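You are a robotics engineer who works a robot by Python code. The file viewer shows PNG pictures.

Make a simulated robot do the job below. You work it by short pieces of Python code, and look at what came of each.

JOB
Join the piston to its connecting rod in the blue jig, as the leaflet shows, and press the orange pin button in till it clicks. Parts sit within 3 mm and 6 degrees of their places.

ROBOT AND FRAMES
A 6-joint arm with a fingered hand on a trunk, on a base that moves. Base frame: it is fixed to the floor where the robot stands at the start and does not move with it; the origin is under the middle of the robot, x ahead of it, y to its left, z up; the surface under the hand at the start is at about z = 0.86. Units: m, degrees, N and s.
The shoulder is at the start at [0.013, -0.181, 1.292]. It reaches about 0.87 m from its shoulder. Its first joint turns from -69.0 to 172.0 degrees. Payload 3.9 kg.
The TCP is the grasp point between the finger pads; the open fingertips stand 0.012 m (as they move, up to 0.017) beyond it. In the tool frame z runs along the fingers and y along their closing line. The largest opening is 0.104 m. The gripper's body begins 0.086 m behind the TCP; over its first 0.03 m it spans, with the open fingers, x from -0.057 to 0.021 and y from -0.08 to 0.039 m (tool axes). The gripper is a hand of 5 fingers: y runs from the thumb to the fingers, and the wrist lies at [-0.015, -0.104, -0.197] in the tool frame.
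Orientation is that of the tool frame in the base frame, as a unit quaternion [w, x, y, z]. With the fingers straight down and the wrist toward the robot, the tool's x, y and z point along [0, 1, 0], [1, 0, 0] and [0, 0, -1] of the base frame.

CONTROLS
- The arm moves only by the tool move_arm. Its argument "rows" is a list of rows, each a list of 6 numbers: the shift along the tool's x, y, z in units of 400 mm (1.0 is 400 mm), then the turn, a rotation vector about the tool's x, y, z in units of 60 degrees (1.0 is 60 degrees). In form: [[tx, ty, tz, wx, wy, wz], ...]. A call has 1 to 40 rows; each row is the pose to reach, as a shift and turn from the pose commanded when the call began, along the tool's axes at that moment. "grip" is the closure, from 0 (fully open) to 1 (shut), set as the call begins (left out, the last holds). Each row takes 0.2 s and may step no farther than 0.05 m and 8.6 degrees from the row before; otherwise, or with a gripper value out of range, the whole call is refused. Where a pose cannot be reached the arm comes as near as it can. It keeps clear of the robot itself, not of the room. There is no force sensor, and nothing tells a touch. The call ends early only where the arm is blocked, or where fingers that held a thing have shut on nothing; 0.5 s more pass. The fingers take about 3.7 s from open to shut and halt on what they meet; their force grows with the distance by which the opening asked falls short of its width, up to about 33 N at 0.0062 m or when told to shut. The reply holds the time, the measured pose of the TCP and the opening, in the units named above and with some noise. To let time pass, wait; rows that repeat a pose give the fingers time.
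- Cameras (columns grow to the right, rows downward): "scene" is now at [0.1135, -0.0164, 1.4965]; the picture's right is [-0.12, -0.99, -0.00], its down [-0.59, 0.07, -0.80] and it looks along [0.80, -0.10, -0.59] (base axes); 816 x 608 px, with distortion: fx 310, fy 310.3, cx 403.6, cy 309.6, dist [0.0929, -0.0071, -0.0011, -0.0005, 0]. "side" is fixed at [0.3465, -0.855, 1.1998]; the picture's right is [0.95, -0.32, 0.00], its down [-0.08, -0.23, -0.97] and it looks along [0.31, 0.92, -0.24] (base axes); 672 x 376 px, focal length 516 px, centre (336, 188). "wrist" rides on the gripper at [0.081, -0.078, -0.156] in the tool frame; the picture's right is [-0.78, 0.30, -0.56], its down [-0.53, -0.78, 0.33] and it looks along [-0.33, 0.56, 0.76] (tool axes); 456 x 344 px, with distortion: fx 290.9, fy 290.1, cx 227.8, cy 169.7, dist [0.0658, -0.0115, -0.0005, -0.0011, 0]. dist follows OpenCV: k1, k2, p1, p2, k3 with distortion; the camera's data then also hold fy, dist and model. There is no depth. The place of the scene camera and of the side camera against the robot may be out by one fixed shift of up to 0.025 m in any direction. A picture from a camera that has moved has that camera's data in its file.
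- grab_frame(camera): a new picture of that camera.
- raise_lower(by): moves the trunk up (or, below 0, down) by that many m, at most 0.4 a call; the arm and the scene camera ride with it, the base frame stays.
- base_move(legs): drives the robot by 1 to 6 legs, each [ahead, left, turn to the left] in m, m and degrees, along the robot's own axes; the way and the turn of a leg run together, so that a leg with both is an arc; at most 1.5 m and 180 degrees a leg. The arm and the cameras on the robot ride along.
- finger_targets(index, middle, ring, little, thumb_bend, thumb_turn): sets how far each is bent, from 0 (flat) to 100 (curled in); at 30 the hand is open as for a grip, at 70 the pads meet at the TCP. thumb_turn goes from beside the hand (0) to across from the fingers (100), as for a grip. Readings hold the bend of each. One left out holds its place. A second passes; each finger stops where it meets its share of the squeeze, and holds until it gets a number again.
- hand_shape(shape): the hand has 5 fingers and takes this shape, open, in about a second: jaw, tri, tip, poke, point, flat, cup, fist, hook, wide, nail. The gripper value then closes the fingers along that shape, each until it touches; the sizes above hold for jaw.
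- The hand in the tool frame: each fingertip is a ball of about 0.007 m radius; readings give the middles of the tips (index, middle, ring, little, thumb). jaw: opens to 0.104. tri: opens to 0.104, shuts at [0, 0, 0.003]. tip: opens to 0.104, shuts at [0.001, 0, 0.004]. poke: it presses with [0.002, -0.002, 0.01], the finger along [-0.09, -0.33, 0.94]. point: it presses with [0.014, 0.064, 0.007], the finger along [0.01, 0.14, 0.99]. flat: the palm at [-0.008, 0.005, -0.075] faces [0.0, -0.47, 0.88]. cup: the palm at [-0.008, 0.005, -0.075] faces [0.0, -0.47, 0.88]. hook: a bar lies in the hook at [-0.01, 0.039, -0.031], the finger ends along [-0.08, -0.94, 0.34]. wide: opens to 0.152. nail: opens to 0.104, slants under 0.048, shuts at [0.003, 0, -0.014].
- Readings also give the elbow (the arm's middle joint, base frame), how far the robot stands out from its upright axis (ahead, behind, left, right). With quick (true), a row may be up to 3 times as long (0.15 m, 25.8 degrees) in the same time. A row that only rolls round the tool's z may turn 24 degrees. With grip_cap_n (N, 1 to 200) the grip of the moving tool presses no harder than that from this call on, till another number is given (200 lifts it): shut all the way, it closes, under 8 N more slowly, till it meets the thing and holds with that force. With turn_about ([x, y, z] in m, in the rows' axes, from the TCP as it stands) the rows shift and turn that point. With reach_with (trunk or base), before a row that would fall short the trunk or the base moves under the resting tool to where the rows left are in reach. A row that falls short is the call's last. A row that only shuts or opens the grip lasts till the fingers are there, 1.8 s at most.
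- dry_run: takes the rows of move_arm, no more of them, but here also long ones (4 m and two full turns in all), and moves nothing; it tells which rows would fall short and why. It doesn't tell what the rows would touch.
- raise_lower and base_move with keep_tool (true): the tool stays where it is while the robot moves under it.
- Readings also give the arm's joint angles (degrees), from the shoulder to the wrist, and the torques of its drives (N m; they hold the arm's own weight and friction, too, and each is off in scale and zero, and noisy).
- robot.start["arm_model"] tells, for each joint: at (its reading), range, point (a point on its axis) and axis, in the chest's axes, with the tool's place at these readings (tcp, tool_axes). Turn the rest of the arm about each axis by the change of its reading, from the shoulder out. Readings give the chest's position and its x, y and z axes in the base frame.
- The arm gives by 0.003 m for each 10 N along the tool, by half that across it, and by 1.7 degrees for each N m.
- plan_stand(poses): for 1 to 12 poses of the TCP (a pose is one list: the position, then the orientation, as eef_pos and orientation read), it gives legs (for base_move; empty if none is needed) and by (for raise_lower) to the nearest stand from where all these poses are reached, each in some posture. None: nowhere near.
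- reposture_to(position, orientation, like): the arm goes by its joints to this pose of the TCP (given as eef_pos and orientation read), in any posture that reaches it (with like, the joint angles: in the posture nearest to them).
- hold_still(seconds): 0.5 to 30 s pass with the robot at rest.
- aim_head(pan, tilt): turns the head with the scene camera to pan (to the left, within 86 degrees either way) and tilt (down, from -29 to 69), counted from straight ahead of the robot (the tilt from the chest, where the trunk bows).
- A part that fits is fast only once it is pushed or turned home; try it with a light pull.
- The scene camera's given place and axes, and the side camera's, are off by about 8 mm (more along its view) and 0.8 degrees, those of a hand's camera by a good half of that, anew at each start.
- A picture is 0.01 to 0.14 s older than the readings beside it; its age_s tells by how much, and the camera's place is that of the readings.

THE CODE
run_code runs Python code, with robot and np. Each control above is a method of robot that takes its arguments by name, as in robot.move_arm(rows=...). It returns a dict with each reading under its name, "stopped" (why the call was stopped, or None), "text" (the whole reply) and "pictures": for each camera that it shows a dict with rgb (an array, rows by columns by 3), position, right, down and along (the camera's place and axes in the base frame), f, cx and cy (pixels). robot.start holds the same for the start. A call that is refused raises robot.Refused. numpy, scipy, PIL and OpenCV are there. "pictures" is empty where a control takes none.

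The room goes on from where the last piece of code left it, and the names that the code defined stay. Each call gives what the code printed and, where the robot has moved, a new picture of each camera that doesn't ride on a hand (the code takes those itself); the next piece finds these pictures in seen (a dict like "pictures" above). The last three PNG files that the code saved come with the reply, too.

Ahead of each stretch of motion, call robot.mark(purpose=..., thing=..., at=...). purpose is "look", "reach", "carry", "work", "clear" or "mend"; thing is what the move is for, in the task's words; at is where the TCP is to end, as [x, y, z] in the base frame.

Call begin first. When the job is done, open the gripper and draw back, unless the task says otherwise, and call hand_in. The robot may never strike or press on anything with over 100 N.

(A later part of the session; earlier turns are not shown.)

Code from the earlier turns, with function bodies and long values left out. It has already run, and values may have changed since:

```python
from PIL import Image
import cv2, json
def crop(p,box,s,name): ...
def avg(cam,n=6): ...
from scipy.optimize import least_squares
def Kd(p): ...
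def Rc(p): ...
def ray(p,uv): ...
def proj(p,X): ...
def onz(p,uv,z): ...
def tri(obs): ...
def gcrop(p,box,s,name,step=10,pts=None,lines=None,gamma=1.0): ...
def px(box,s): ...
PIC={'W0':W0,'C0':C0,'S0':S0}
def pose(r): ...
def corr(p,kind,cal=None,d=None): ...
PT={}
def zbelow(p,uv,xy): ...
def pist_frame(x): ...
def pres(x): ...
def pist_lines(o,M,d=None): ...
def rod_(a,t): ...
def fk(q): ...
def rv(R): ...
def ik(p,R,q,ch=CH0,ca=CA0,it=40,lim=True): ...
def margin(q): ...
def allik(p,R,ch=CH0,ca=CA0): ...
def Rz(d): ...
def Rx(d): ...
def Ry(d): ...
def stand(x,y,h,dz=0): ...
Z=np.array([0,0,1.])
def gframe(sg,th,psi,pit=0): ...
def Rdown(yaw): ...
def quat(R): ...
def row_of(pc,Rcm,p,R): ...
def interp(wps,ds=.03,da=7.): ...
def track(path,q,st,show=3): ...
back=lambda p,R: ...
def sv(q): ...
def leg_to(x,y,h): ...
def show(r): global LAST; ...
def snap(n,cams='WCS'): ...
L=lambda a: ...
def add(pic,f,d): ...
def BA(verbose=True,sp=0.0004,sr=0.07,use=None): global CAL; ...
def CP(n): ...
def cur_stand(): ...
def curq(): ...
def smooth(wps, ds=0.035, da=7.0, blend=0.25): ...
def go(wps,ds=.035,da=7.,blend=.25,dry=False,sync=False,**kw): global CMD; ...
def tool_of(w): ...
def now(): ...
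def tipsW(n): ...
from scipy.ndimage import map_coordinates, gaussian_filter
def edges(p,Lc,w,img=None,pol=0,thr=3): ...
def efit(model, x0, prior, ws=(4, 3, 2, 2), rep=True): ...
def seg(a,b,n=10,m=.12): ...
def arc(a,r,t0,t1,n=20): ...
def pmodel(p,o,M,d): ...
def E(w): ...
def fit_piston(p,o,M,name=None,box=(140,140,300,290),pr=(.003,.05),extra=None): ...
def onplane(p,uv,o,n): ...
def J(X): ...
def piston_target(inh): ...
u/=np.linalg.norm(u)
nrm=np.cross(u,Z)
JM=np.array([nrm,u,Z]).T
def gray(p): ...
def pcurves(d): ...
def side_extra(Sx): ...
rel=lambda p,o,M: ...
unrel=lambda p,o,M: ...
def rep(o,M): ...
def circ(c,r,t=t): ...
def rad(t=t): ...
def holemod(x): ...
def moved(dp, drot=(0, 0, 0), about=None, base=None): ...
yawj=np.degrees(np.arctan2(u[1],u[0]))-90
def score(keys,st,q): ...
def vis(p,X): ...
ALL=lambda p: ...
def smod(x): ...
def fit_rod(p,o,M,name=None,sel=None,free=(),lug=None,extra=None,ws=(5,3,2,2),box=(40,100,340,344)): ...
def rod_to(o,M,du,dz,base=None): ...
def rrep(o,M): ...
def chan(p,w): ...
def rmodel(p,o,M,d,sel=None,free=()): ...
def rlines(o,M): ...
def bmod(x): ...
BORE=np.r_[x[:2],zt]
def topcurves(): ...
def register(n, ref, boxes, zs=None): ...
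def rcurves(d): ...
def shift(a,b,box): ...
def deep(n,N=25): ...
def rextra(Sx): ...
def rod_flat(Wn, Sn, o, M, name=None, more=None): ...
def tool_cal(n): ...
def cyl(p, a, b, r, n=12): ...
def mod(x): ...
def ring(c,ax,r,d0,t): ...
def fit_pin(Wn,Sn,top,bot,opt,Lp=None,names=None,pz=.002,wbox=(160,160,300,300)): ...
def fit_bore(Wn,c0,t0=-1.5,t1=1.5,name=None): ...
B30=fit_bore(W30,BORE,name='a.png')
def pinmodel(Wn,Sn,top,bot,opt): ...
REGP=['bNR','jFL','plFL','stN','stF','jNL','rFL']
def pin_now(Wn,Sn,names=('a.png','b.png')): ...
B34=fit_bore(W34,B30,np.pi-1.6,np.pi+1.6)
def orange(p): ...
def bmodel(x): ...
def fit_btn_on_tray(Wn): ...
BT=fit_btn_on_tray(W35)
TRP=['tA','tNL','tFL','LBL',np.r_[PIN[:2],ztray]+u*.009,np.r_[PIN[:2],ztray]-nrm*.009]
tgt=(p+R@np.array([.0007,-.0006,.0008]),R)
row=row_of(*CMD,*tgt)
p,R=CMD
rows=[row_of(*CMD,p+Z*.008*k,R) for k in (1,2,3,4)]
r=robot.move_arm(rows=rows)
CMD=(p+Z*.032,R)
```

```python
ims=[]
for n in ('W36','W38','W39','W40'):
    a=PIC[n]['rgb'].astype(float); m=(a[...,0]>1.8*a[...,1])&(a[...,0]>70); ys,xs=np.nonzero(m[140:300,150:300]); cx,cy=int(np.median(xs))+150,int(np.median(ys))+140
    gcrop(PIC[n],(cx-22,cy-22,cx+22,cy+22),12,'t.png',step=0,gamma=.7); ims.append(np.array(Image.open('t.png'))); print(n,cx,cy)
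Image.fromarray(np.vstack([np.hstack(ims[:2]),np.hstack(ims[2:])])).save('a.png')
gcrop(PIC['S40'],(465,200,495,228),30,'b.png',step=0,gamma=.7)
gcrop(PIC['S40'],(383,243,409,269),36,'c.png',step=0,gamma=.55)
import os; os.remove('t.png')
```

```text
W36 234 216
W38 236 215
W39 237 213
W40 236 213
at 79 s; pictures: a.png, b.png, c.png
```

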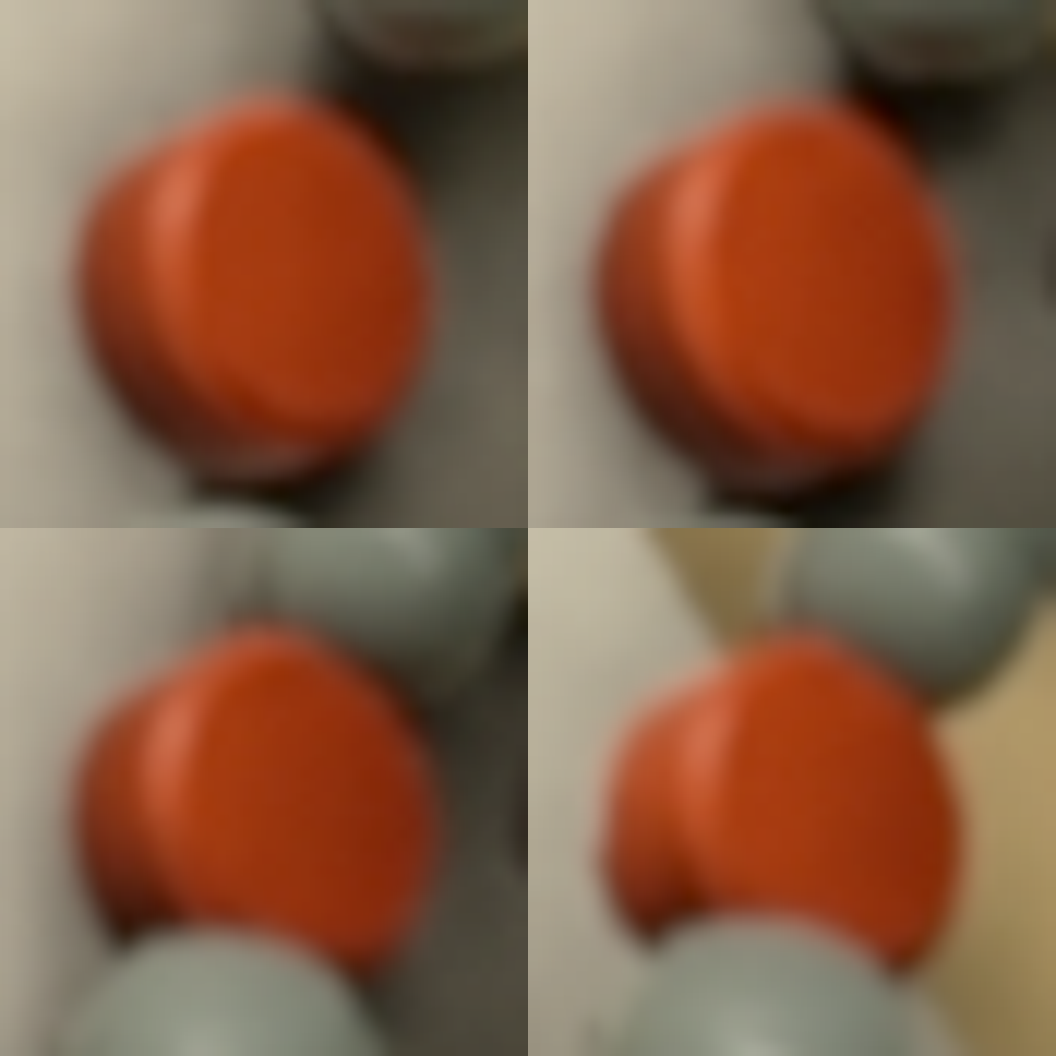

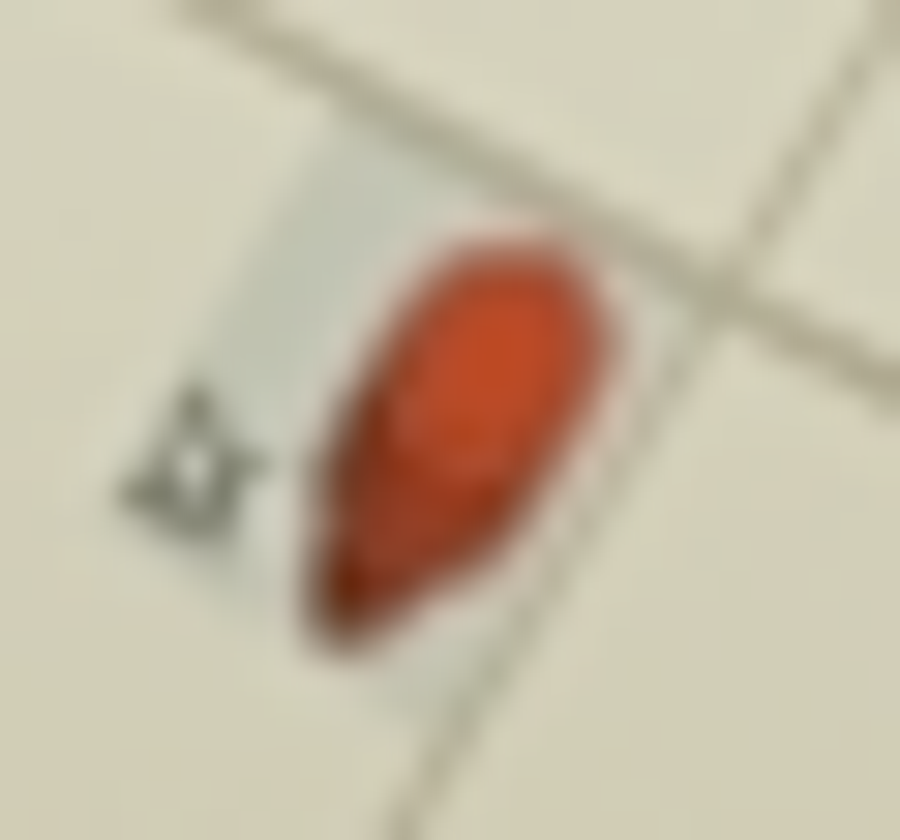

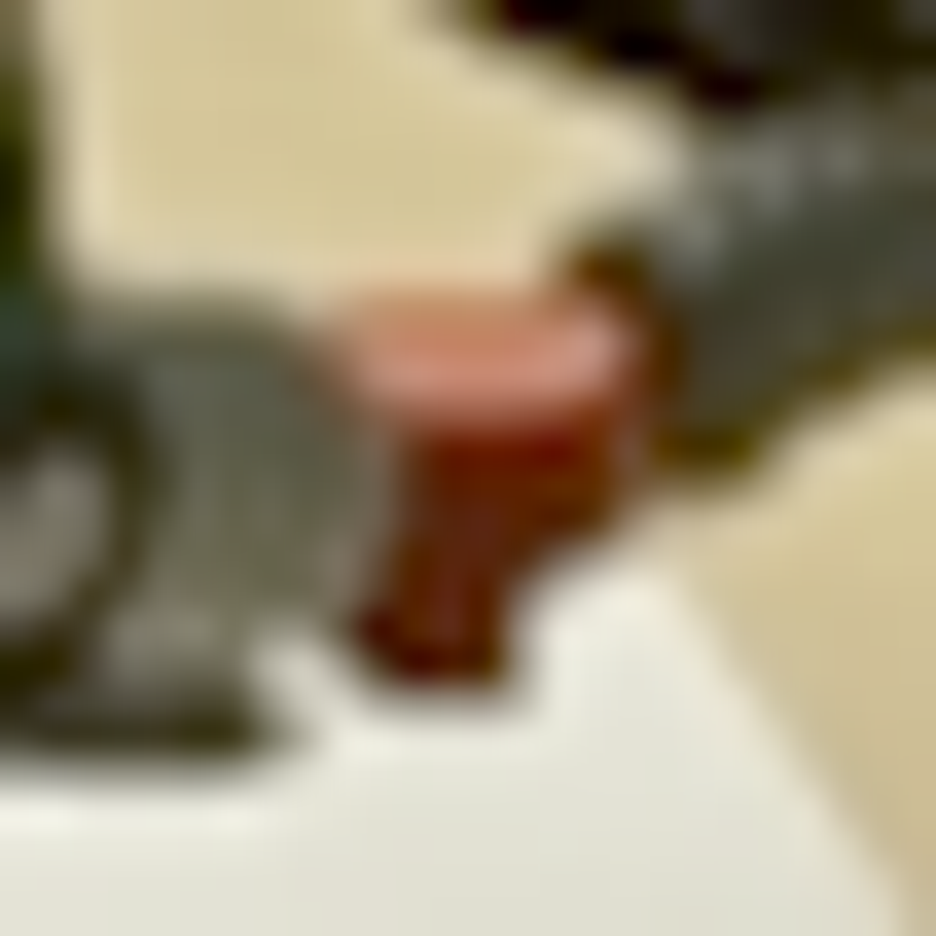

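```python
from scipy.spatial import ConvexHull
from scipy.ndimage import gaussian_filter1d
def red_contour(pic,c=None,N=72,rmin=7,rmax=22):
    a=pic['rgb'].astype(float); ch=a[...,0]-a[...,1]*1.15
    if c is None:
        m=(a[...,0]>1.8*a[...,1])&(a[...,0]>70); ys,xs=np.nonzero(m[140:300,150:300]); c=np.array([xs.mean()+150,ys.mean()+140])
    out=[];ang=[]
    rr=np.arange(rmin,rmax,.1)
    for t in np.linspace(0,2*np.pi,N,endpoint=False):
        d=np.array([np.cos(t),np.sin(t)]); q=c+rr[:,None]*d
        v=map_coordinates(ch,[q[:,1],q[:,0]],order=3); g=-gaussian_filter1d(v,5,order=1)
        k=np.argmax(g); w=np.clip(g-g[k]*.4,0,None)*(np.abs(np.arange(len(g))-k)<25)
        out.append(c+d*(w*rr).sum()/w.sum()); ang.append(np.degrees(t))
    return np.array(out),np.array(ang)
def basis(ax):
    e1=np.cross(ax,[0,1,0.]); e1/=np.linalg.norm(e1); return e1,np.cross(ax,e1)
TT=np.linspace(0,2*np.pi,60,endpoint=False)
def bparts(top,ax,S):
    R1,c,h1,R2,h2,R3,h3=np.array(S)*1e-3; e1,e2=basis(ax); C=np.cos(TT)[:,None]*e1+np.sin(TT)[:,None]*e2
    f=lambda r,h:top-ax*h+r*C
    return [np.vstack([f(R1-c,0),f(R1,c),f(R1,h1)]),np.vstack([f(R2,h1),f(R2,h2)]),np.vstack([f(R3,h2),f(R3,h3)])]
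def sdist(cam,parts,Q):
    ds=[]
    for P in parts:
        H=ConvexHull(proj(cam,P)); ds.append((Q@H.equations[:,:2].T+H.equations[:,2]).max(1))
    return np.min(ds,0)
def hulls(cam,parts):
    o=[]
    for P in parts:
        v=ConvexHull(proj(cam,P)).vertices; o.append(P[np.r_[v,v[0]]])
    return o
W38=register('W38','W37',TRP); W40=register('W40','W37',TRP); W39=register('W39','W37',TRP)
cams={n:CP(n) for n in('W35','W36','W38')}
cons={n:red_contour(PIC[n],proj(cams[n],BT-Z*.003)[0],rmin=5) for n in cams}
def res(x):
    S=[x[0],x[1],x[2],x[3],x[4],4.5,12]
    return np.concatenate([sdist(cams[n],bparts(BT+np.r_[x[5+2*i:7+2*i],0]*1e-3,Z,S)[:2],cons[n][0])/.2 for i,n in enumerate(cams)]+[(x[:5]-[8.7,1,3,8,8])/[1,.5,1,1,1]])
s=least_squares(res,np.r_[8.7,1,3,8,8,np.zeros(6)],loss='soft_l1'); print(s.x.round(2),np.std(s.fun)*.2)
SB=list(s.x[:5])+[4.5,14]
def overlay(n,cam,parts,Q,name,half=22,sc=20):
    c=proj(cam,np.vstack(parts).mean(0))[0].astype(int); box=(c[0]-half,c[1]-half,c[0]+half,c[1]+half)
    gcrop(cam if 'rgb' in cam else PIC[n],box,sc,name,step=0,gamma=.7,lines=hulls(cam,parts))
    if Q is not None:
        im=np.array(Image.open(name))
        for q in Q: cv2.circle(im,(int((q[0]-box[0]+.5)*sc),int((q[1]-box[1]+.5)*sc)),3,(0,255,255),1)
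        Image.fromarray(im).save(name)
overlay('W38',cams['W38'],bparts(BT+np.r_[s.x[9:11],0]*1e-3,Z,SB),cons['W38'][0],'a.png')
overlay('S38',CP('S38'),bparts(BT+np.r_[s.x[9:11],0]*1e-3,Z,SB),None,'b.png',half=12,sc=36)
BT38=BT+np.r_[s.x[9:11],0]*1e-3
```

```text
W38 reg ['tA', 'tNL', 'tFL', 'LBL', '', ''] [-1.85 -0.47 -0.22 -0.28  0.42 -0.27] res [ 0.  -0.  -0.1 -0.   0.   0.   0.  -0.   0.   0.  -0.   0.1]
W40 reg ['tA', 'tNL', 'tFL', 'LBL', '', ''] [-0.47  0.68  0.3   0.57  0.17  0.16] res [-0.1 -0.1 -0.  -0.1  0.2 -0.4 -0.   0.2 -0.   0.2 -0.   0.1]
W39 reg ['tA', 'tNL', 'tFL', 'LBL', '', ''] [-0.25  0.88  0.4   0.38  0.04 -0.26] res [ 0.1 -0.  -0.2 -0.   0.1 -0.1  0.   0.2 -0.   0.1 -0.  -0.1]
[ 8.77  0.41  1.68  3.27 15.78  0.09  0.35  0.63  0.27  0.61  0.65] 1.0303454883098633
at 79 s; pictures: a.png, b.png
```

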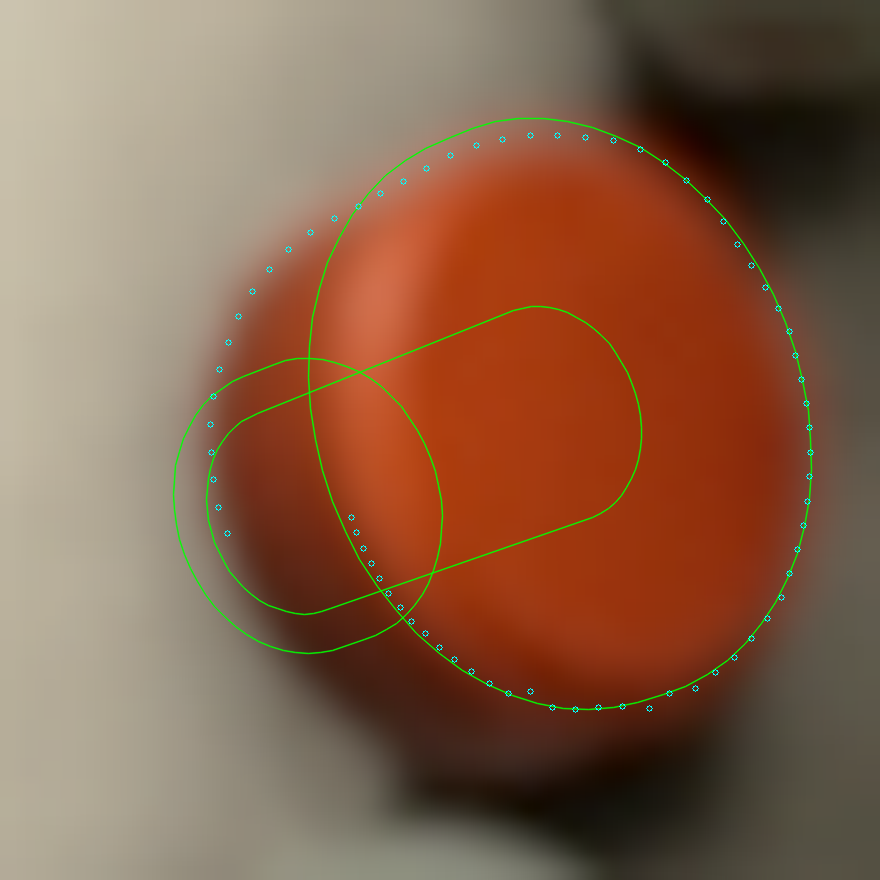

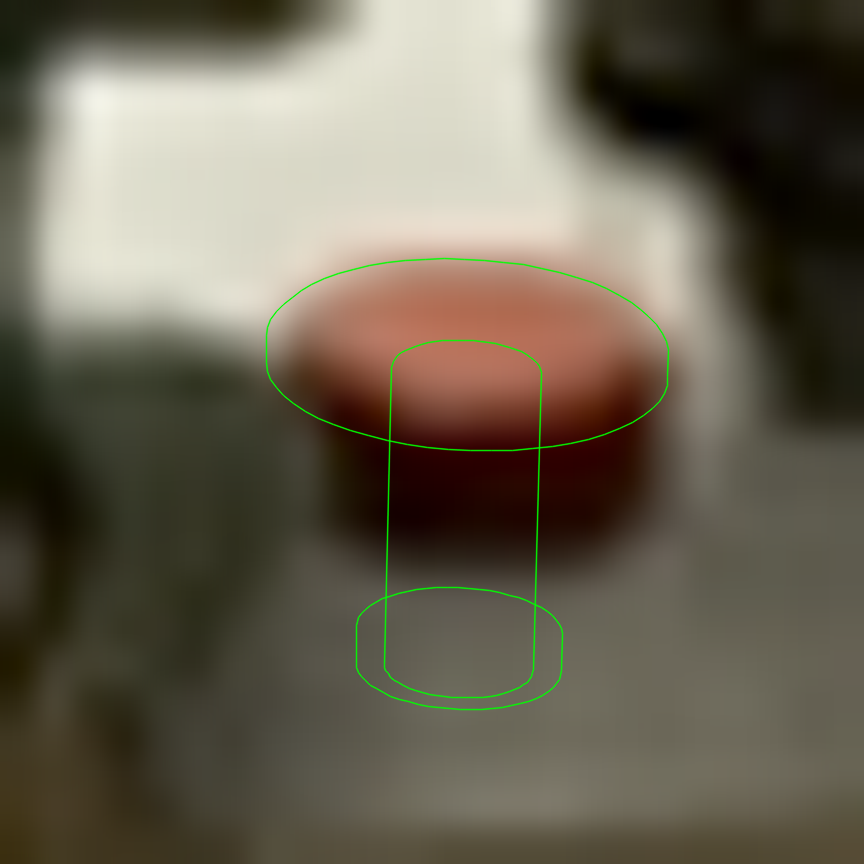

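```python
def red_contour(pic,c,N=72,rmin=5,rmax=22):
    a=pic['rgb'].astype(float); ch=(a[...,0]-a[...,1])/(a[...,0]+a[...,1]+30)
    out=[];ang=[]; rr=np.arange(rmin,rmax,.1)
    for t in np.linspace(0,2*np.pi,N,endpoint=False):
        d=np.array([np.cos(t),np.sin(t)]); q=c+rr[:,None]*d
        v=map_coordinates(ch,[q[:,1],q[:,0]],order=1); k0=np.argmax(v<.17)
        g=np.sqrt(sum(gaussian_filter1d(map_coordinates(a[...,i],[q[:,1],q[:,0]],order=3),4,order=1)**2 for i in range(3)))
        idx=np.arange(len(g)); k=np.argmax(g*((idx-k0>-20)&(idx-k0<12))); w=np.clip(g-g[k]*.6,0,None)*(np.abs(idx-k)<15)
        out.append(c+d*(w*rr).sum()/w.sum()); ang.append(np.degrees(t))
    return np.array(out),np.array(ang)
cons={n:red_contour(PIC[n],proj(cams[n],BT-Z*.003)[0]) for n in cams}
def res(x):
    S=[x[0],x[1],x[2],x[3],x[4],4.5,12]
    return np.concatenate([sdist(cams[n],bparts(BT+np.r_[x[5+2*i:7+2*i],0]*1e-3,Z,S)[:2],cons[n][0])/.2 for i,n in enumerate(cams)]+[(x[:5]-[8.7,1,3,8,8])/[1,.5,1,1,1]])
s=least_squares(res,np.r_[8.7,1,3,8,8,np.zeros(6)],loss='soft_l1'); print(s.x.round(2),np.std(s.fun)*.2)
SB=list(s.x[:5])+[4.,14]; BT38=BT+np.r_[s.x[9:11],0]*1e-3
overlay('W38',cams['W38'],bparts(BT38,Z,SB),cons['W38'][0],'a.png')
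def fit_btn(n,top0,ax0,pz=.3,skip=(58,140),name=None):
    cam=CP(n); Q,an=red_contour(PIC[n],proj(cam,top0-ax0*.003)[0]); ok=(an<skip[0])|(an>skip[1]); Q=Q[ok]
    def pose_(x): return top0+x[:3]*1e-3,E(np.radians([x[3],x[4],0]))@ax0
    def res(x): return np.r_[sdist(cam,bparts(*pose_(x),SB),Q)/.2,x[:3]/[2,2,pz],x[3:]/20]
    s=least_squares(res,np.zeros(5),loss='soft_l1'); top,ax=pose_(s.x); pt,Rt=tool_cal(n)
    print(n,'rms',(np.std(s.fun)*.2).round(2),'sd',np.sqrt(np.diag(np.linalg.inv(s.jac.T@s.jac))).round(2),'top in tool',(Rt.T@(top-pt)*1e3).round(1),'axis in tool (deg)',np.degrees(np.arcsin(Rt.T@ax)).round(1),'axis in jig',np.degrees(np.arcsin(JM.T@ax)).round(1))
    if name: overlay(n,cam,bparts(top,ax,SB),Q,name)
    return top,ax
t39,a39=fit_btn('W39',BT38+Z*.0003,Z)
p40,R40=tool_cal('W40'); p39,R39=tool_cal('W39')
t40,a40=fit_btn('W40',t39+p40-p39,a39,name='b.png')
overlay('S40',CP('S40'),bparts(t40,a40,SB),None,'c.png',half=12,sc=36)
```

```text
[ 8.5   0.13  2.34  8.73  7.62  0.21 -0.07  0.25 -0.1   0.24  0.06] 0.6065770603773285
W39 rms 0.21 sd [0.31 0.18 0.51 0.85 1.44] top in tool [  3.2   1.  -15.1] axis in tool (deg) [  5.    2.8 -84.3] axis in jig [-0.3  5.6 84.4]
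W40 rms 0.37 sd [0.26 0.2  0.3  1.8  1.82] top in tool [  3.3   0.2 -15.2] axis in tool (deg) [  2.5   2.4 -86.5] axis in jig [ 0.7  3.3 86.6]
at 79 s; pictures: a.png, b.png, c.png
```

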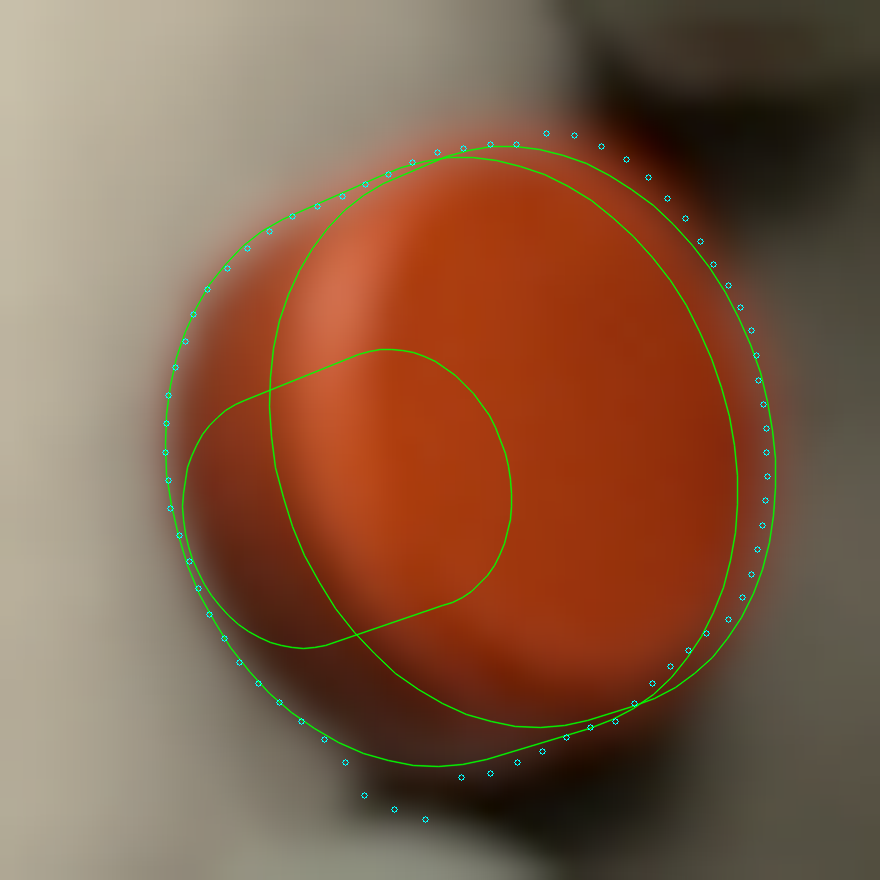

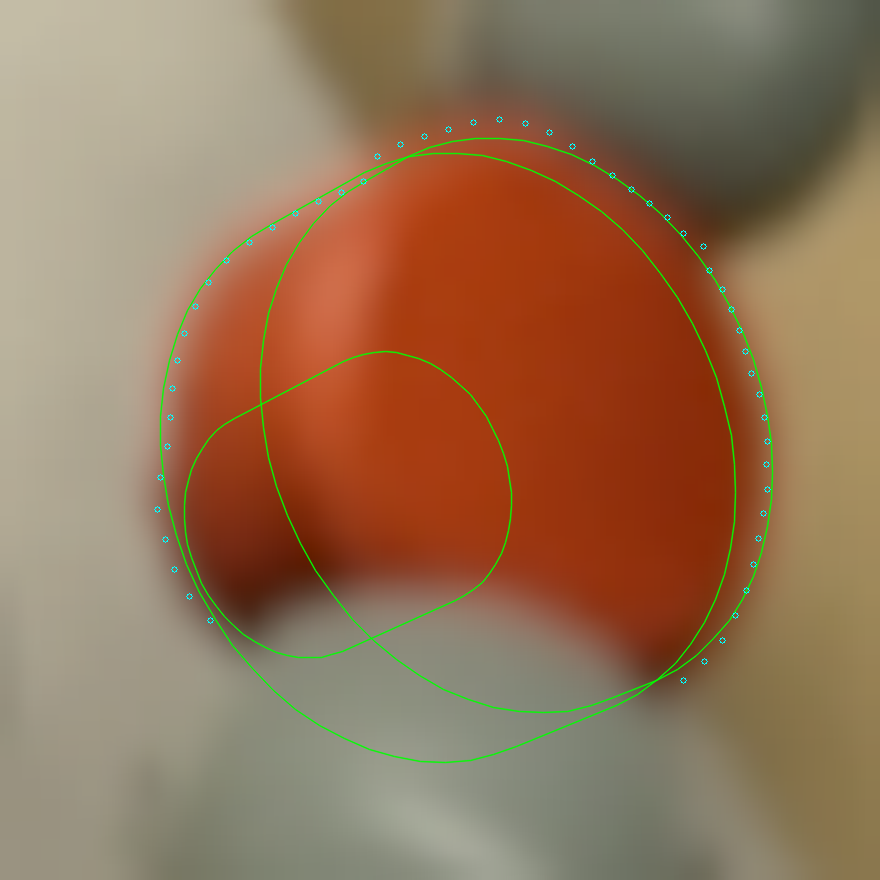

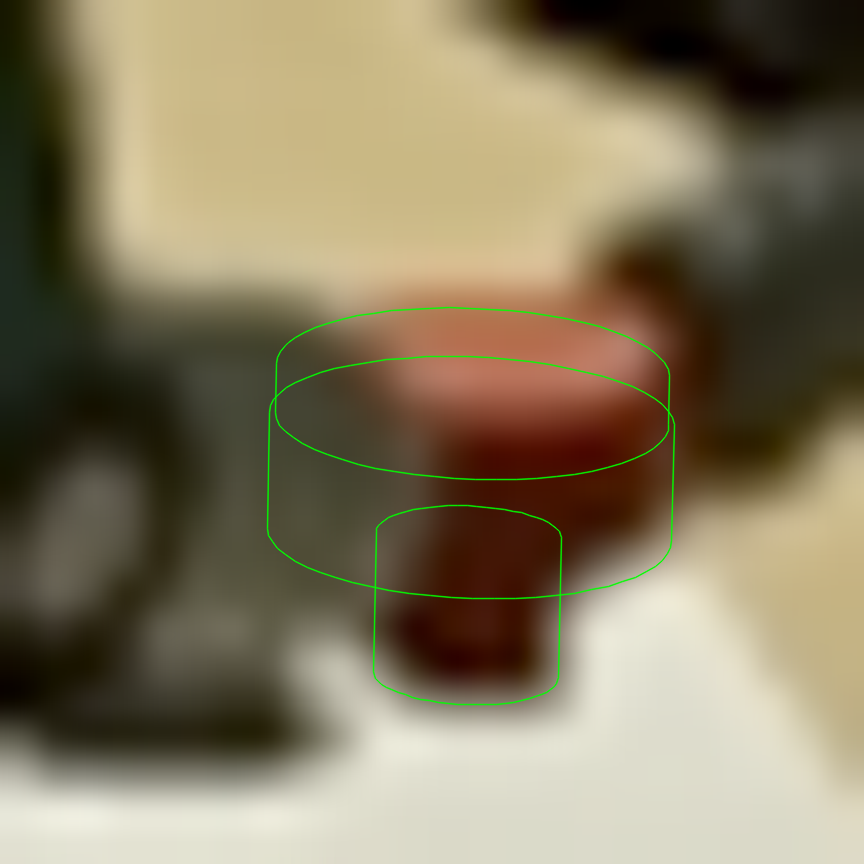

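```python
axT=np.array([np.sin(np.radians(1.5)),np.sin(np.radians(3.5)),-1]); axT/=np.linalg.norm(axT)
topT=np.array([.0032,.0005,-.0152]); stemT=topT-axT*.014
print(J(BORE),J(B30),J(B34))
BC=PT['hole']+JM@np.array([0.0,.4,59.75])*1e-3
def upright(R,axT):
    a=R@axT; w=np.cross(a,Z); return E(w/np.linalg.norm(w)*np.arcsin(np.linalg.norm(w)))@R
for yw in (30,35):
    RI=upright(Rdown(yawj+yw),axT)
    at=lambda h:(BC+Z*h-RI@stemT,RI)
    p,R=CMD
    wps=[(p+np.array([-.025,.04,.055]),R),(at(.04)[0]+np.array([.02,-.045,0]),RI),at(.032),at(.007)]
    print(yw,at(.007)[0]); go(wps+[at(-.006)],dry=True)
```

```text
[-0.0255  0.6188 59.7329] [ 0.4402  0.102  59.7329] [ 0.5565  0.3836 59.7329]
30 [0.5939 0.061  0.9471]
0 [ 0.683 -0.163  0.912] [ 18.  36.  89.  33. -69.   5.] dq 2.0  elb [ 0.29 -0.26  1.04] wr [ 0.59 -0.21  1.11]
3 [ 0.651 -0.095  0.961] [ 19.  29. 102.  24. -82.  11.] dq 5.0  elb [ 0.28 -0.22  1.03] wr [ 0.56 -0.15  1.16]
6 [ 0.621 -0.005  0.977] [ 22.  11. 107.   7. -88.   8.] dq 6.0  elb [ 0.26 -0.12  1.  ] wr [ 0.52 -0.06  1.17]
9 [0.594 0.061 0.949] [ 20.  -4. 105.  -6. -84.   4.] dq 4.0  elb [ 0.22 -0.05  0.99] wr [0.49 0.   1.14]
10 [0.594 0.061 0.934] [ 19.  -4. 103.  -6. -81.   5.] dq 3.0  elb [ 0.22 -0.05  0.99] wr [0.49 0.   1.12]
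11 every row is in reach
fingertips at the last pose, as now bent (base frame): [[0.604, 0.068, 0.95], [0.59, 0.049, 0.991], [0.593, 0.033, 0.998], [0.596, 0.021, 1.002], [0.577, 0.058, 0.949]]
35 [0.5941 0.0611 0.9471]
0 [ 0.683 -0.163  0.912] [ 18.  36.  89.  33. -69.   5.] dq 2.0  elb [ 0.29 -0.26  1.04] wr [ 0.59 -0.21  1.11]
3 [ 0.651 -0.095  0.961] [ 19.  29. 102.  25. -81.  10.] dq 4.0  elb [ 0.28 -0.23  1.03] wr [ 0.56 -0.15  1.16]
6 [ 0.621 -0.005  0.977] [ 22.  13. 107.  12. -88.   6.] dq 6.0  elb [ 0.27 -0.13  1.  ] wr [ 0.52 -0.07  1.17]
9 [0.594 0.061 0.949] [ 20.  -2. 105.  -1. -85.   1.] dq 4.0  elb [ 0.23 -0.06  0.99] wr [ 0.5  -0.    1.14]
10 [0.594 0.061 0.934] [ 19.  -2. 104.  -1. -82.   1.] dq 3.0  elb [ 0.22 -0.06  0.99] wr [ 0.5  -0.    1.12]
11 every row is in reach
fingertips at the last pose, as now bent (base frame): [[0.604, 0.069, 0.95], [0.591, 0.049, 0.991], [0.596, 0.033, 0.998], [0.6, 0.021, 1.002], [0.578, 0.057, 0.949]]
at 79 s; pictures: scene, side
```

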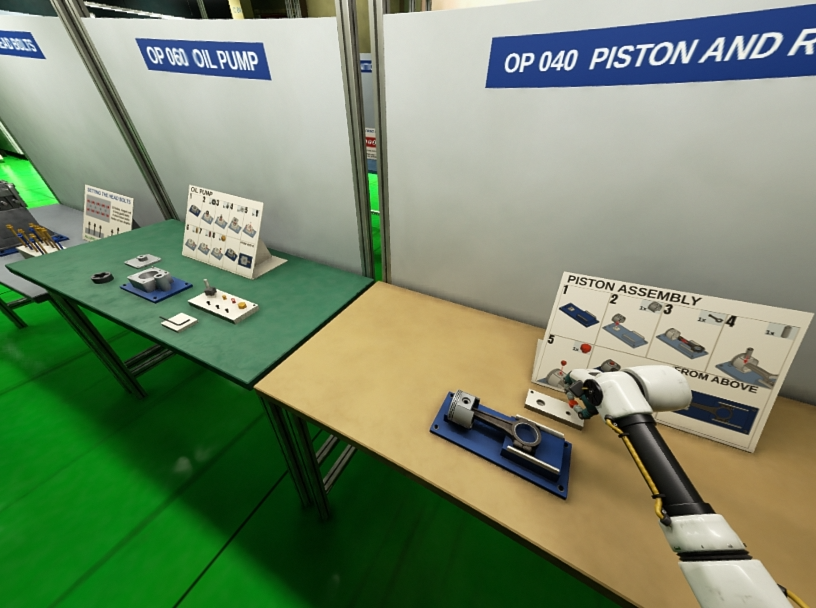

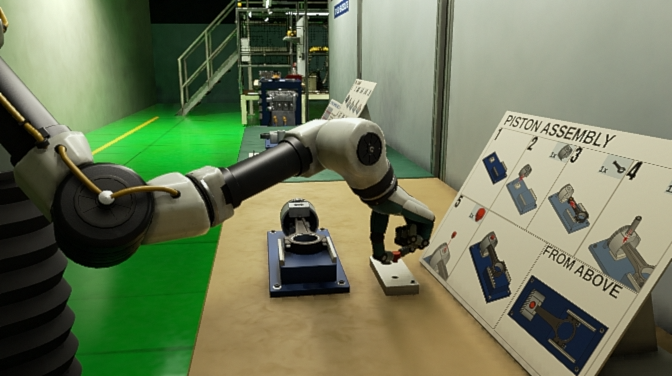

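```python
RI=upright(Rdown(yawj+32),axT)
at=lambda h:(BC+Z*h-RI@stemT,RI)
p,R=CMD
robot.mark(purpose='carry',thing='orange pin button',at=L(at(-.005)[0]))
wps=[(p+np.array([-.025,.04,.05]),R),(at(.033)[0]+np.array([.02,-.045,0]),RI),at(.027),at(.007)]
r=go(wps,ds=.028); print(r['fingertips'])
snap(41); W41=register('W41','W34',REGP); pt,Rt=tool_cal('W41')
t41,a41=fit_btn('W41',pt+Rt@topT,Rt@axT,name='c.png')
print('top',J(t41).round(1),'stem',J(t41-a41*.014).round(1),'nominal stem',J(pt+Rt@stemT).round(1))
gcrop(W41,(170,160,290,280),8,'a.png',step=0,gamma=.8,lines=[circ(BC,.0102)] if False else None)
gcrop(CP('S41'),(278,175,322,219),22,'b.png',step=0,gamma=.6,lines=hulls(CP('S41'),bparts(t41,a41,SB)),pts=[BC])
```

```text
{'stopped': None, 'time_s': 81.4, 'eef_pos': [0.5932, 0.0588, 0.9472], 'orientation': [0.005, 0.565, 0.825, 0.033], 'finger_gap': 0.0142, 'bend': [73.0, 100.0, 100.0, 100.0, 50.0, 100.0], 'joint angles': [19.7, -2.8, 0.0, 105.8, -3.8, -84.4, 3.1], 'joint torques': [12.69, 0.04, -0.76, 6.04, -0.68, 0.91, -0.02], 'robot x, y, heading': [0.0208, 0.0323, 24.8], 'chest position': [-0.0023, 0.0188, 1.2922]}
err mm [-0.8 -2.2  0.1] deg [ 0.14  0.11 -0.03]
[[0.0022, 0.0145, -0.0138], [-0.0093, -0.0032, -0.0574], [-0.0249, -0.0047, -0.0646], [-0.0372, -0.005, -0.0694], [0.0027, -0.015, -0.0147]]
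W41 reg ['jFL', 'plFL', 'jNL'] [-0.09  0.9   0.29  0.61 -0.17  0.13] res [ 0.1  0.   0.  -0.  -0.1 -0. ]
W41 rms 0.37 sd [0.42 0.15 0.53 1.11 1.93] top in tool [  4.9  -1.  -17. ] axis in tool (deg) [  5.8   1.6 -84. ] axis in jig [-3.6  2.6 85.6]
top [-1.5 -0.9 82.2] stem [-0.6 -1.5 68.3] nominal stem [ 0.7 -1.4 66.5]
at 81 s; pictures: scene, side, c.png, a.png, b.png
```

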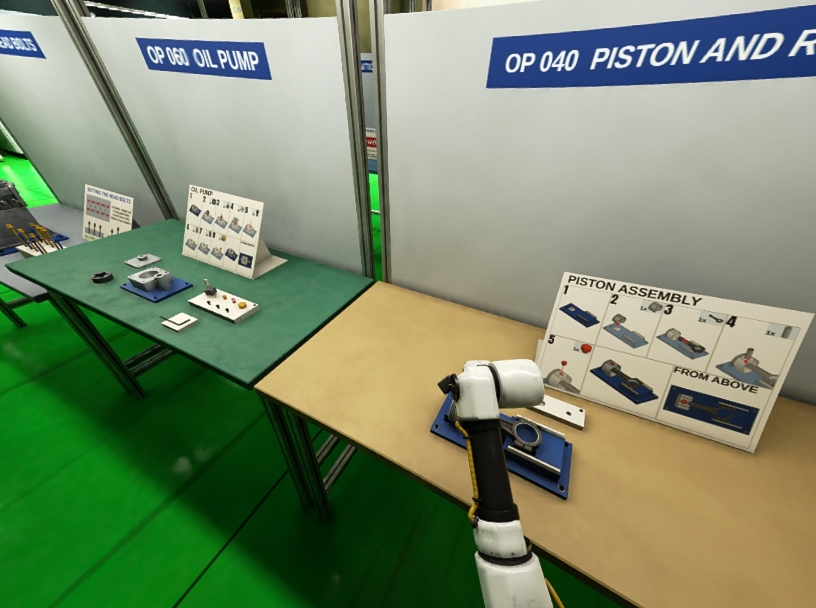

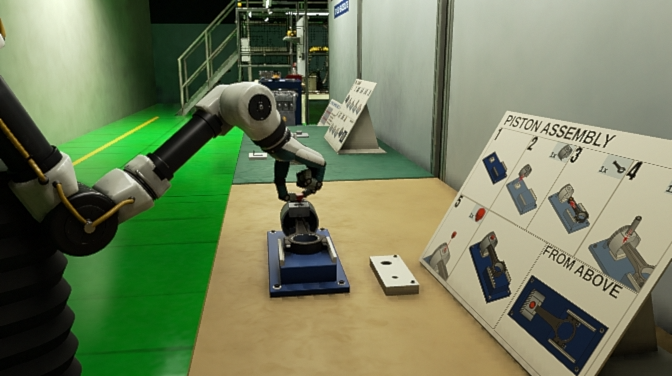

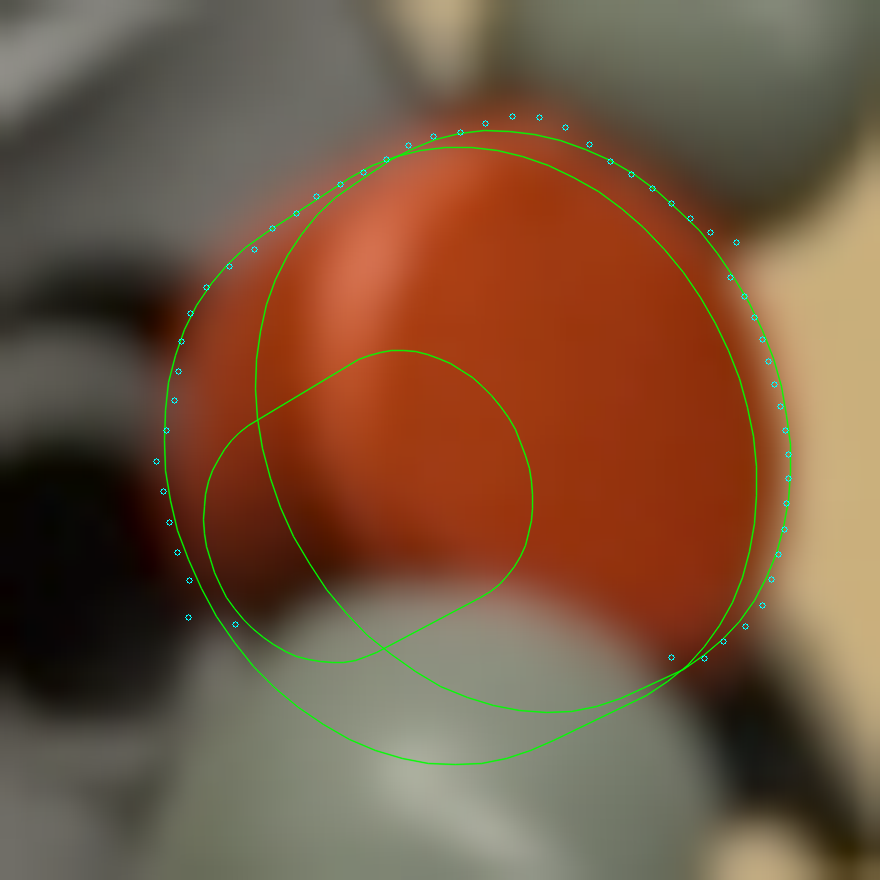

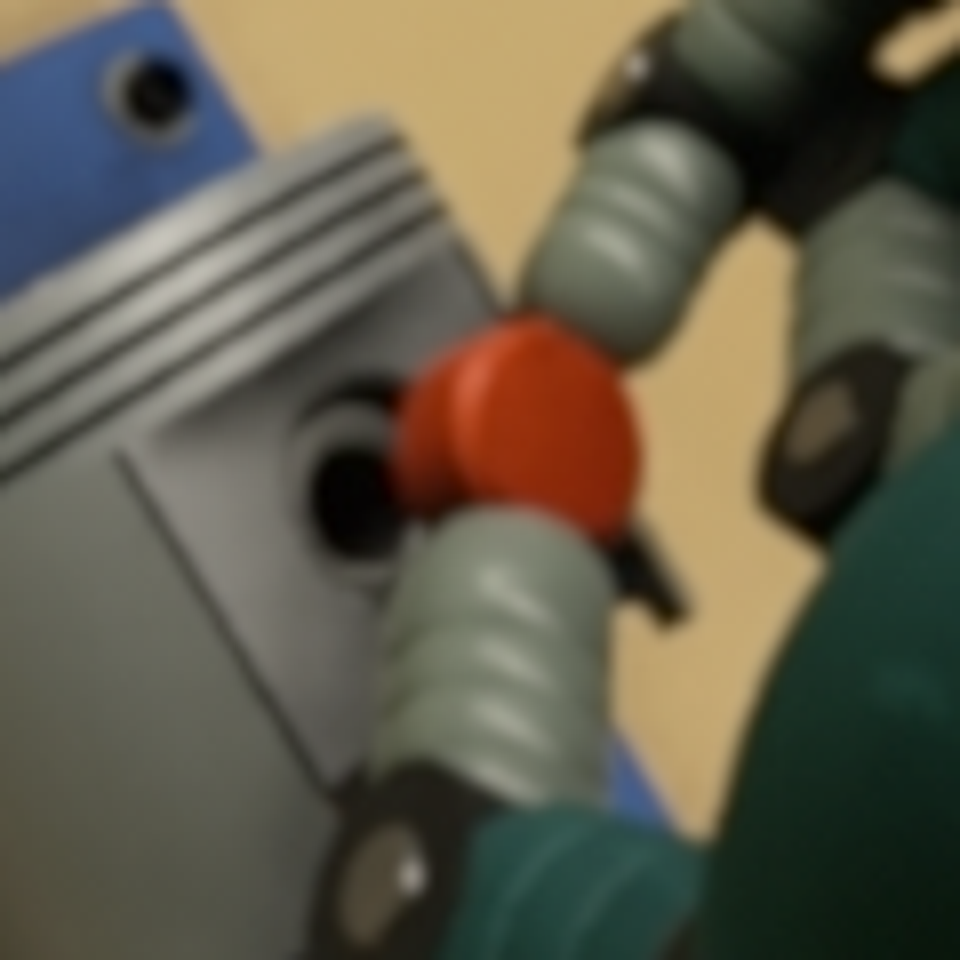

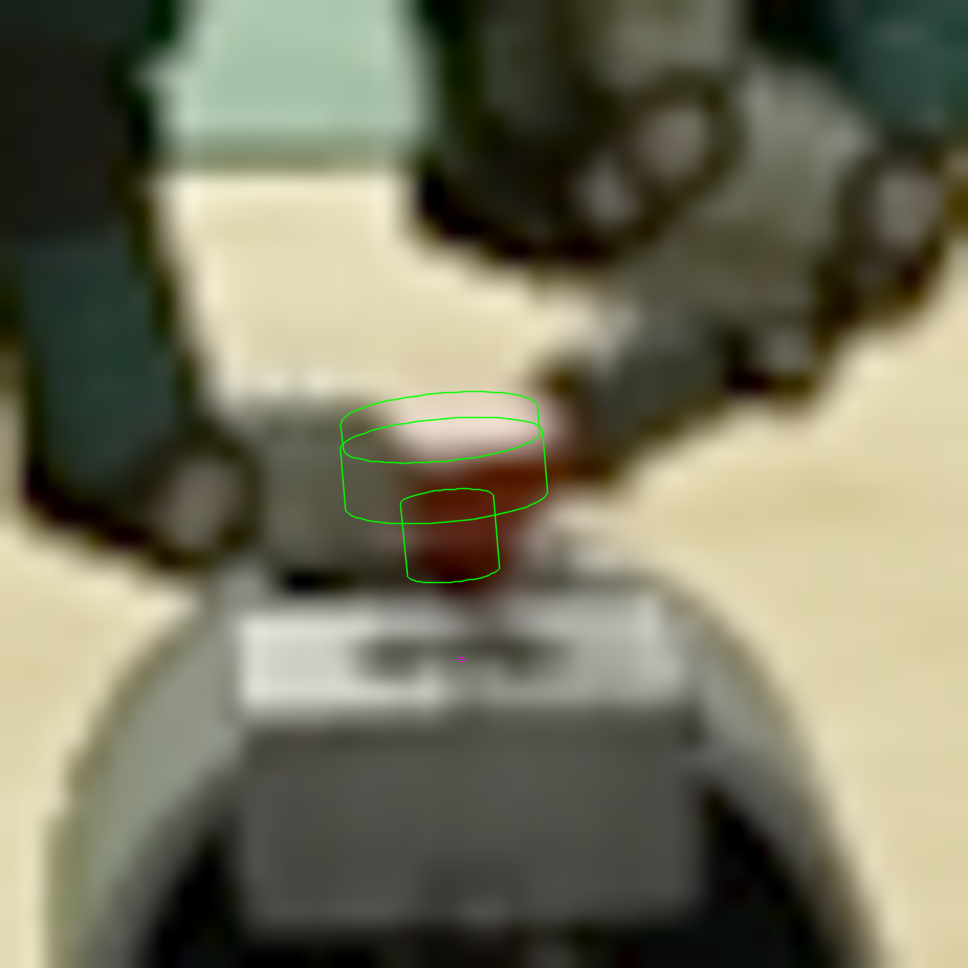

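```python
C_=lambda c,r:c+r*(np.cos(np.r_[TT,0])[:,None]*nrm+np.sin(np.r_[TT,0])[:,None]*u)
PC=BC-Z*.0041
def fit_hole(Wn,c0,tr):
    def m(x):
        c=c0+nrm*x[0]+u*x[1]; D=np.cos(tr)[:,None]*nrm+np.sin(tr)[:,None]*u
        return [(Wn,c+(.0051+x[2])*D,D,None)]
    x=efit(m,[0,0,0],[.002,.002,.0003],ws=(3,2,2)); c=c0+nrm*x[0]+u*x[1]; print('pin hole',J(c).round(2),'r',5.1+x[2]*1e3); return c,m(x)[0][1]
c41,arc=fit_hole(W41,PC,np.radians(np.linspace(30,230,30)))
parts=bparts(pt+Rt@topT,Rt@axT,SB)
gcrop(W41,(195,190,260,250),15,'a.png',step=0,gamma=.6,lines=[arc,C_(BC,.0102),C_(BC-Z*.0013,.0089)]+hulls(W41,parts))
gcrop(CP('S41'),(285,186,313,212),34,'b.png',step=0,gamma=.6,lines=hulls(CP('S41'),parts)+[C_(BC,.0102)])
```

```text
edge res [(30, 0.01)]
sd [0.0001 0.0001 0.0001]
pin hole [-0.22  0.42 55.65] r 4.974395850853888
at 81 s; pictures: a.png, b.png
```

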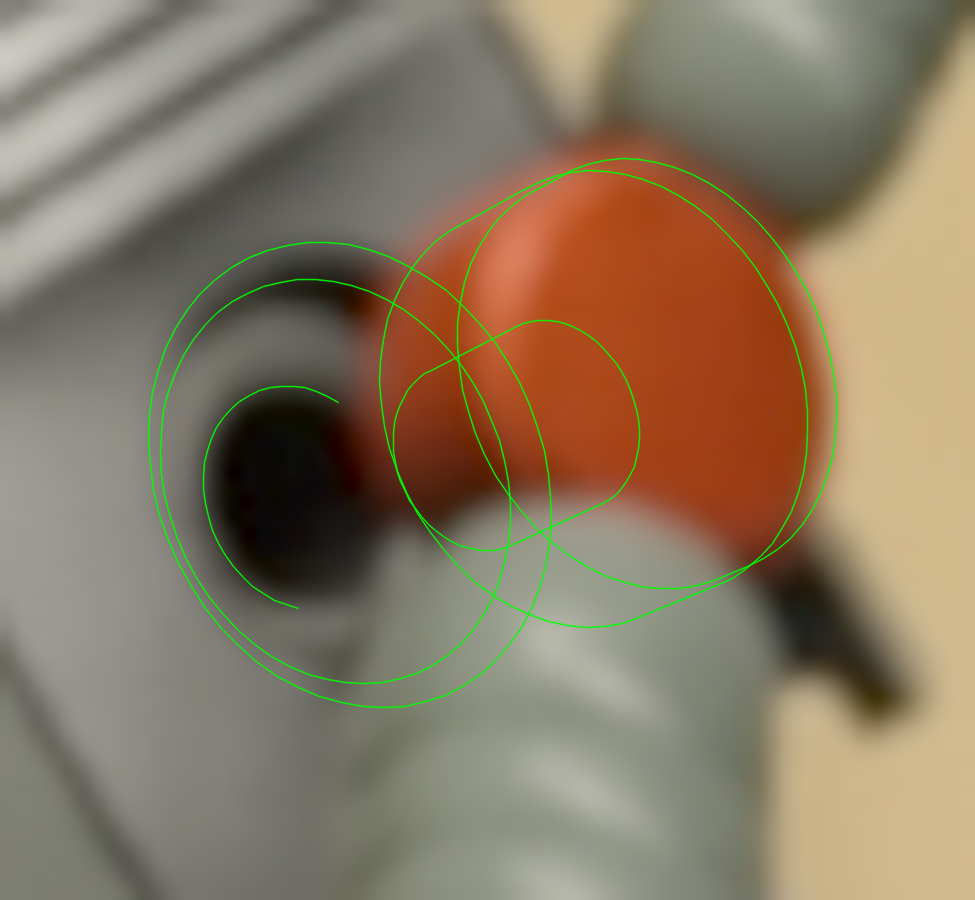

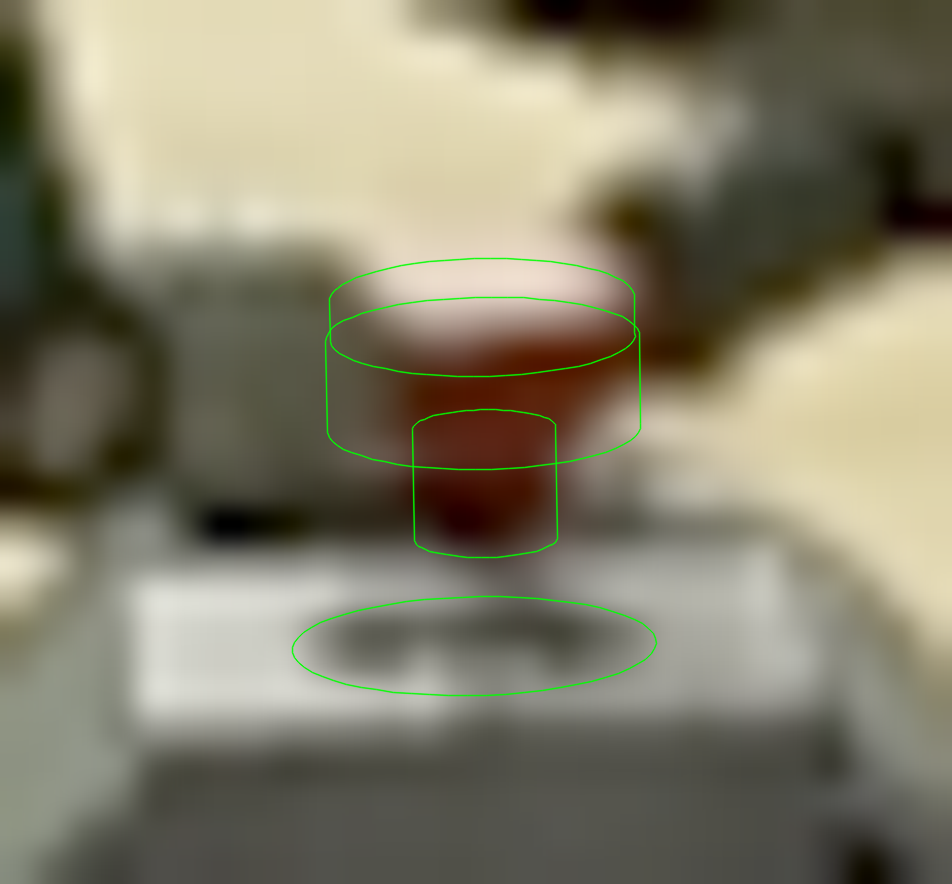

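```python
r=go([moved((-.8,1.9,-3)),moved((-.8,1.9,-8.5))],ds=.005); print(r['fingertips'])
def look_btn(k,ref='W41'):
    snap(k); n='W%d'%k; Wn=register(n,ref,REGP); pt,Rt=tool_cal(n)
    parts=bparts(pt+Rt@topT,Rt@axT,SB); print('top',J(pt+Rt@topT).round(1),'stem',J(pt+Rt@stemT).round(1))
    gcrop(Wn,(185,175,275,260),11,'a.png',step=0,gamma=.6,lines=[C_(BC,.0102),C_(PC,.005)]+hulls(Wn,parts)[1:])
    Sn=CP('S%d'%k); gcrop(Sn,(283,186,315,214),30,'b.png',step=0,gamma=.6,lines=hulls(Sn,parts)[1:]+[C_(BC,.0102)])
    gcrop(Wn,(170,160,290,280),8,'c.png',step=0,gamma=.7)
    return Wn
W42=look_btn(42)
```

```text
{'stopped': None, 'time_s': 82.3, 'eef_pos': [0.5911, 0.0617, 0.9389], 'orientation': [0.005, 0.565, 0.825, 0.033], 'finger_gap': 0.0142, 'bend': [73.0, 100.0, 100.0, 100.0, 50.0, 100.0], 'joint angles': [19.1, -3.5, 0.0, 105.1, -4.4, -83.0, 3.0], 'joint torques': [12.14, -0.09, -1.37, 6.85, -0.66, 0.87, 0.01], 'robot x, y, heading': [0.0208, 0.0323, 24.8], 'chest position': [-0.0025, 0.0191, 1.2922]}
err mm [-2.4 -1.3  0.3] deg [ 0.14  0.11 -0.03]
[[0.0022, 0.0145, -0.0138], [-0.0093, -0.0032, -0.0574], [-0.0249, -0.0047, -0.0646], [-0.0372, -0.005, -0.0694], [0.0027, -0.015, -0.0147]]
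W42 reg ['jFL', 'plFL', 'stN', 'stF', 'jNL'] [ 0.12  0.33 -0.38 -0.26 -0.01  0.25] res [ 0.1  0.   0.1  0.1 -0.1 -0.1 -0.5 -0.6  0.1  0.2]
top [-1.9  1.8 72. ] stem [-2.   1.8 58. ]
at 82 s; pictures: scene, side, a.png, b.png, c.png
```

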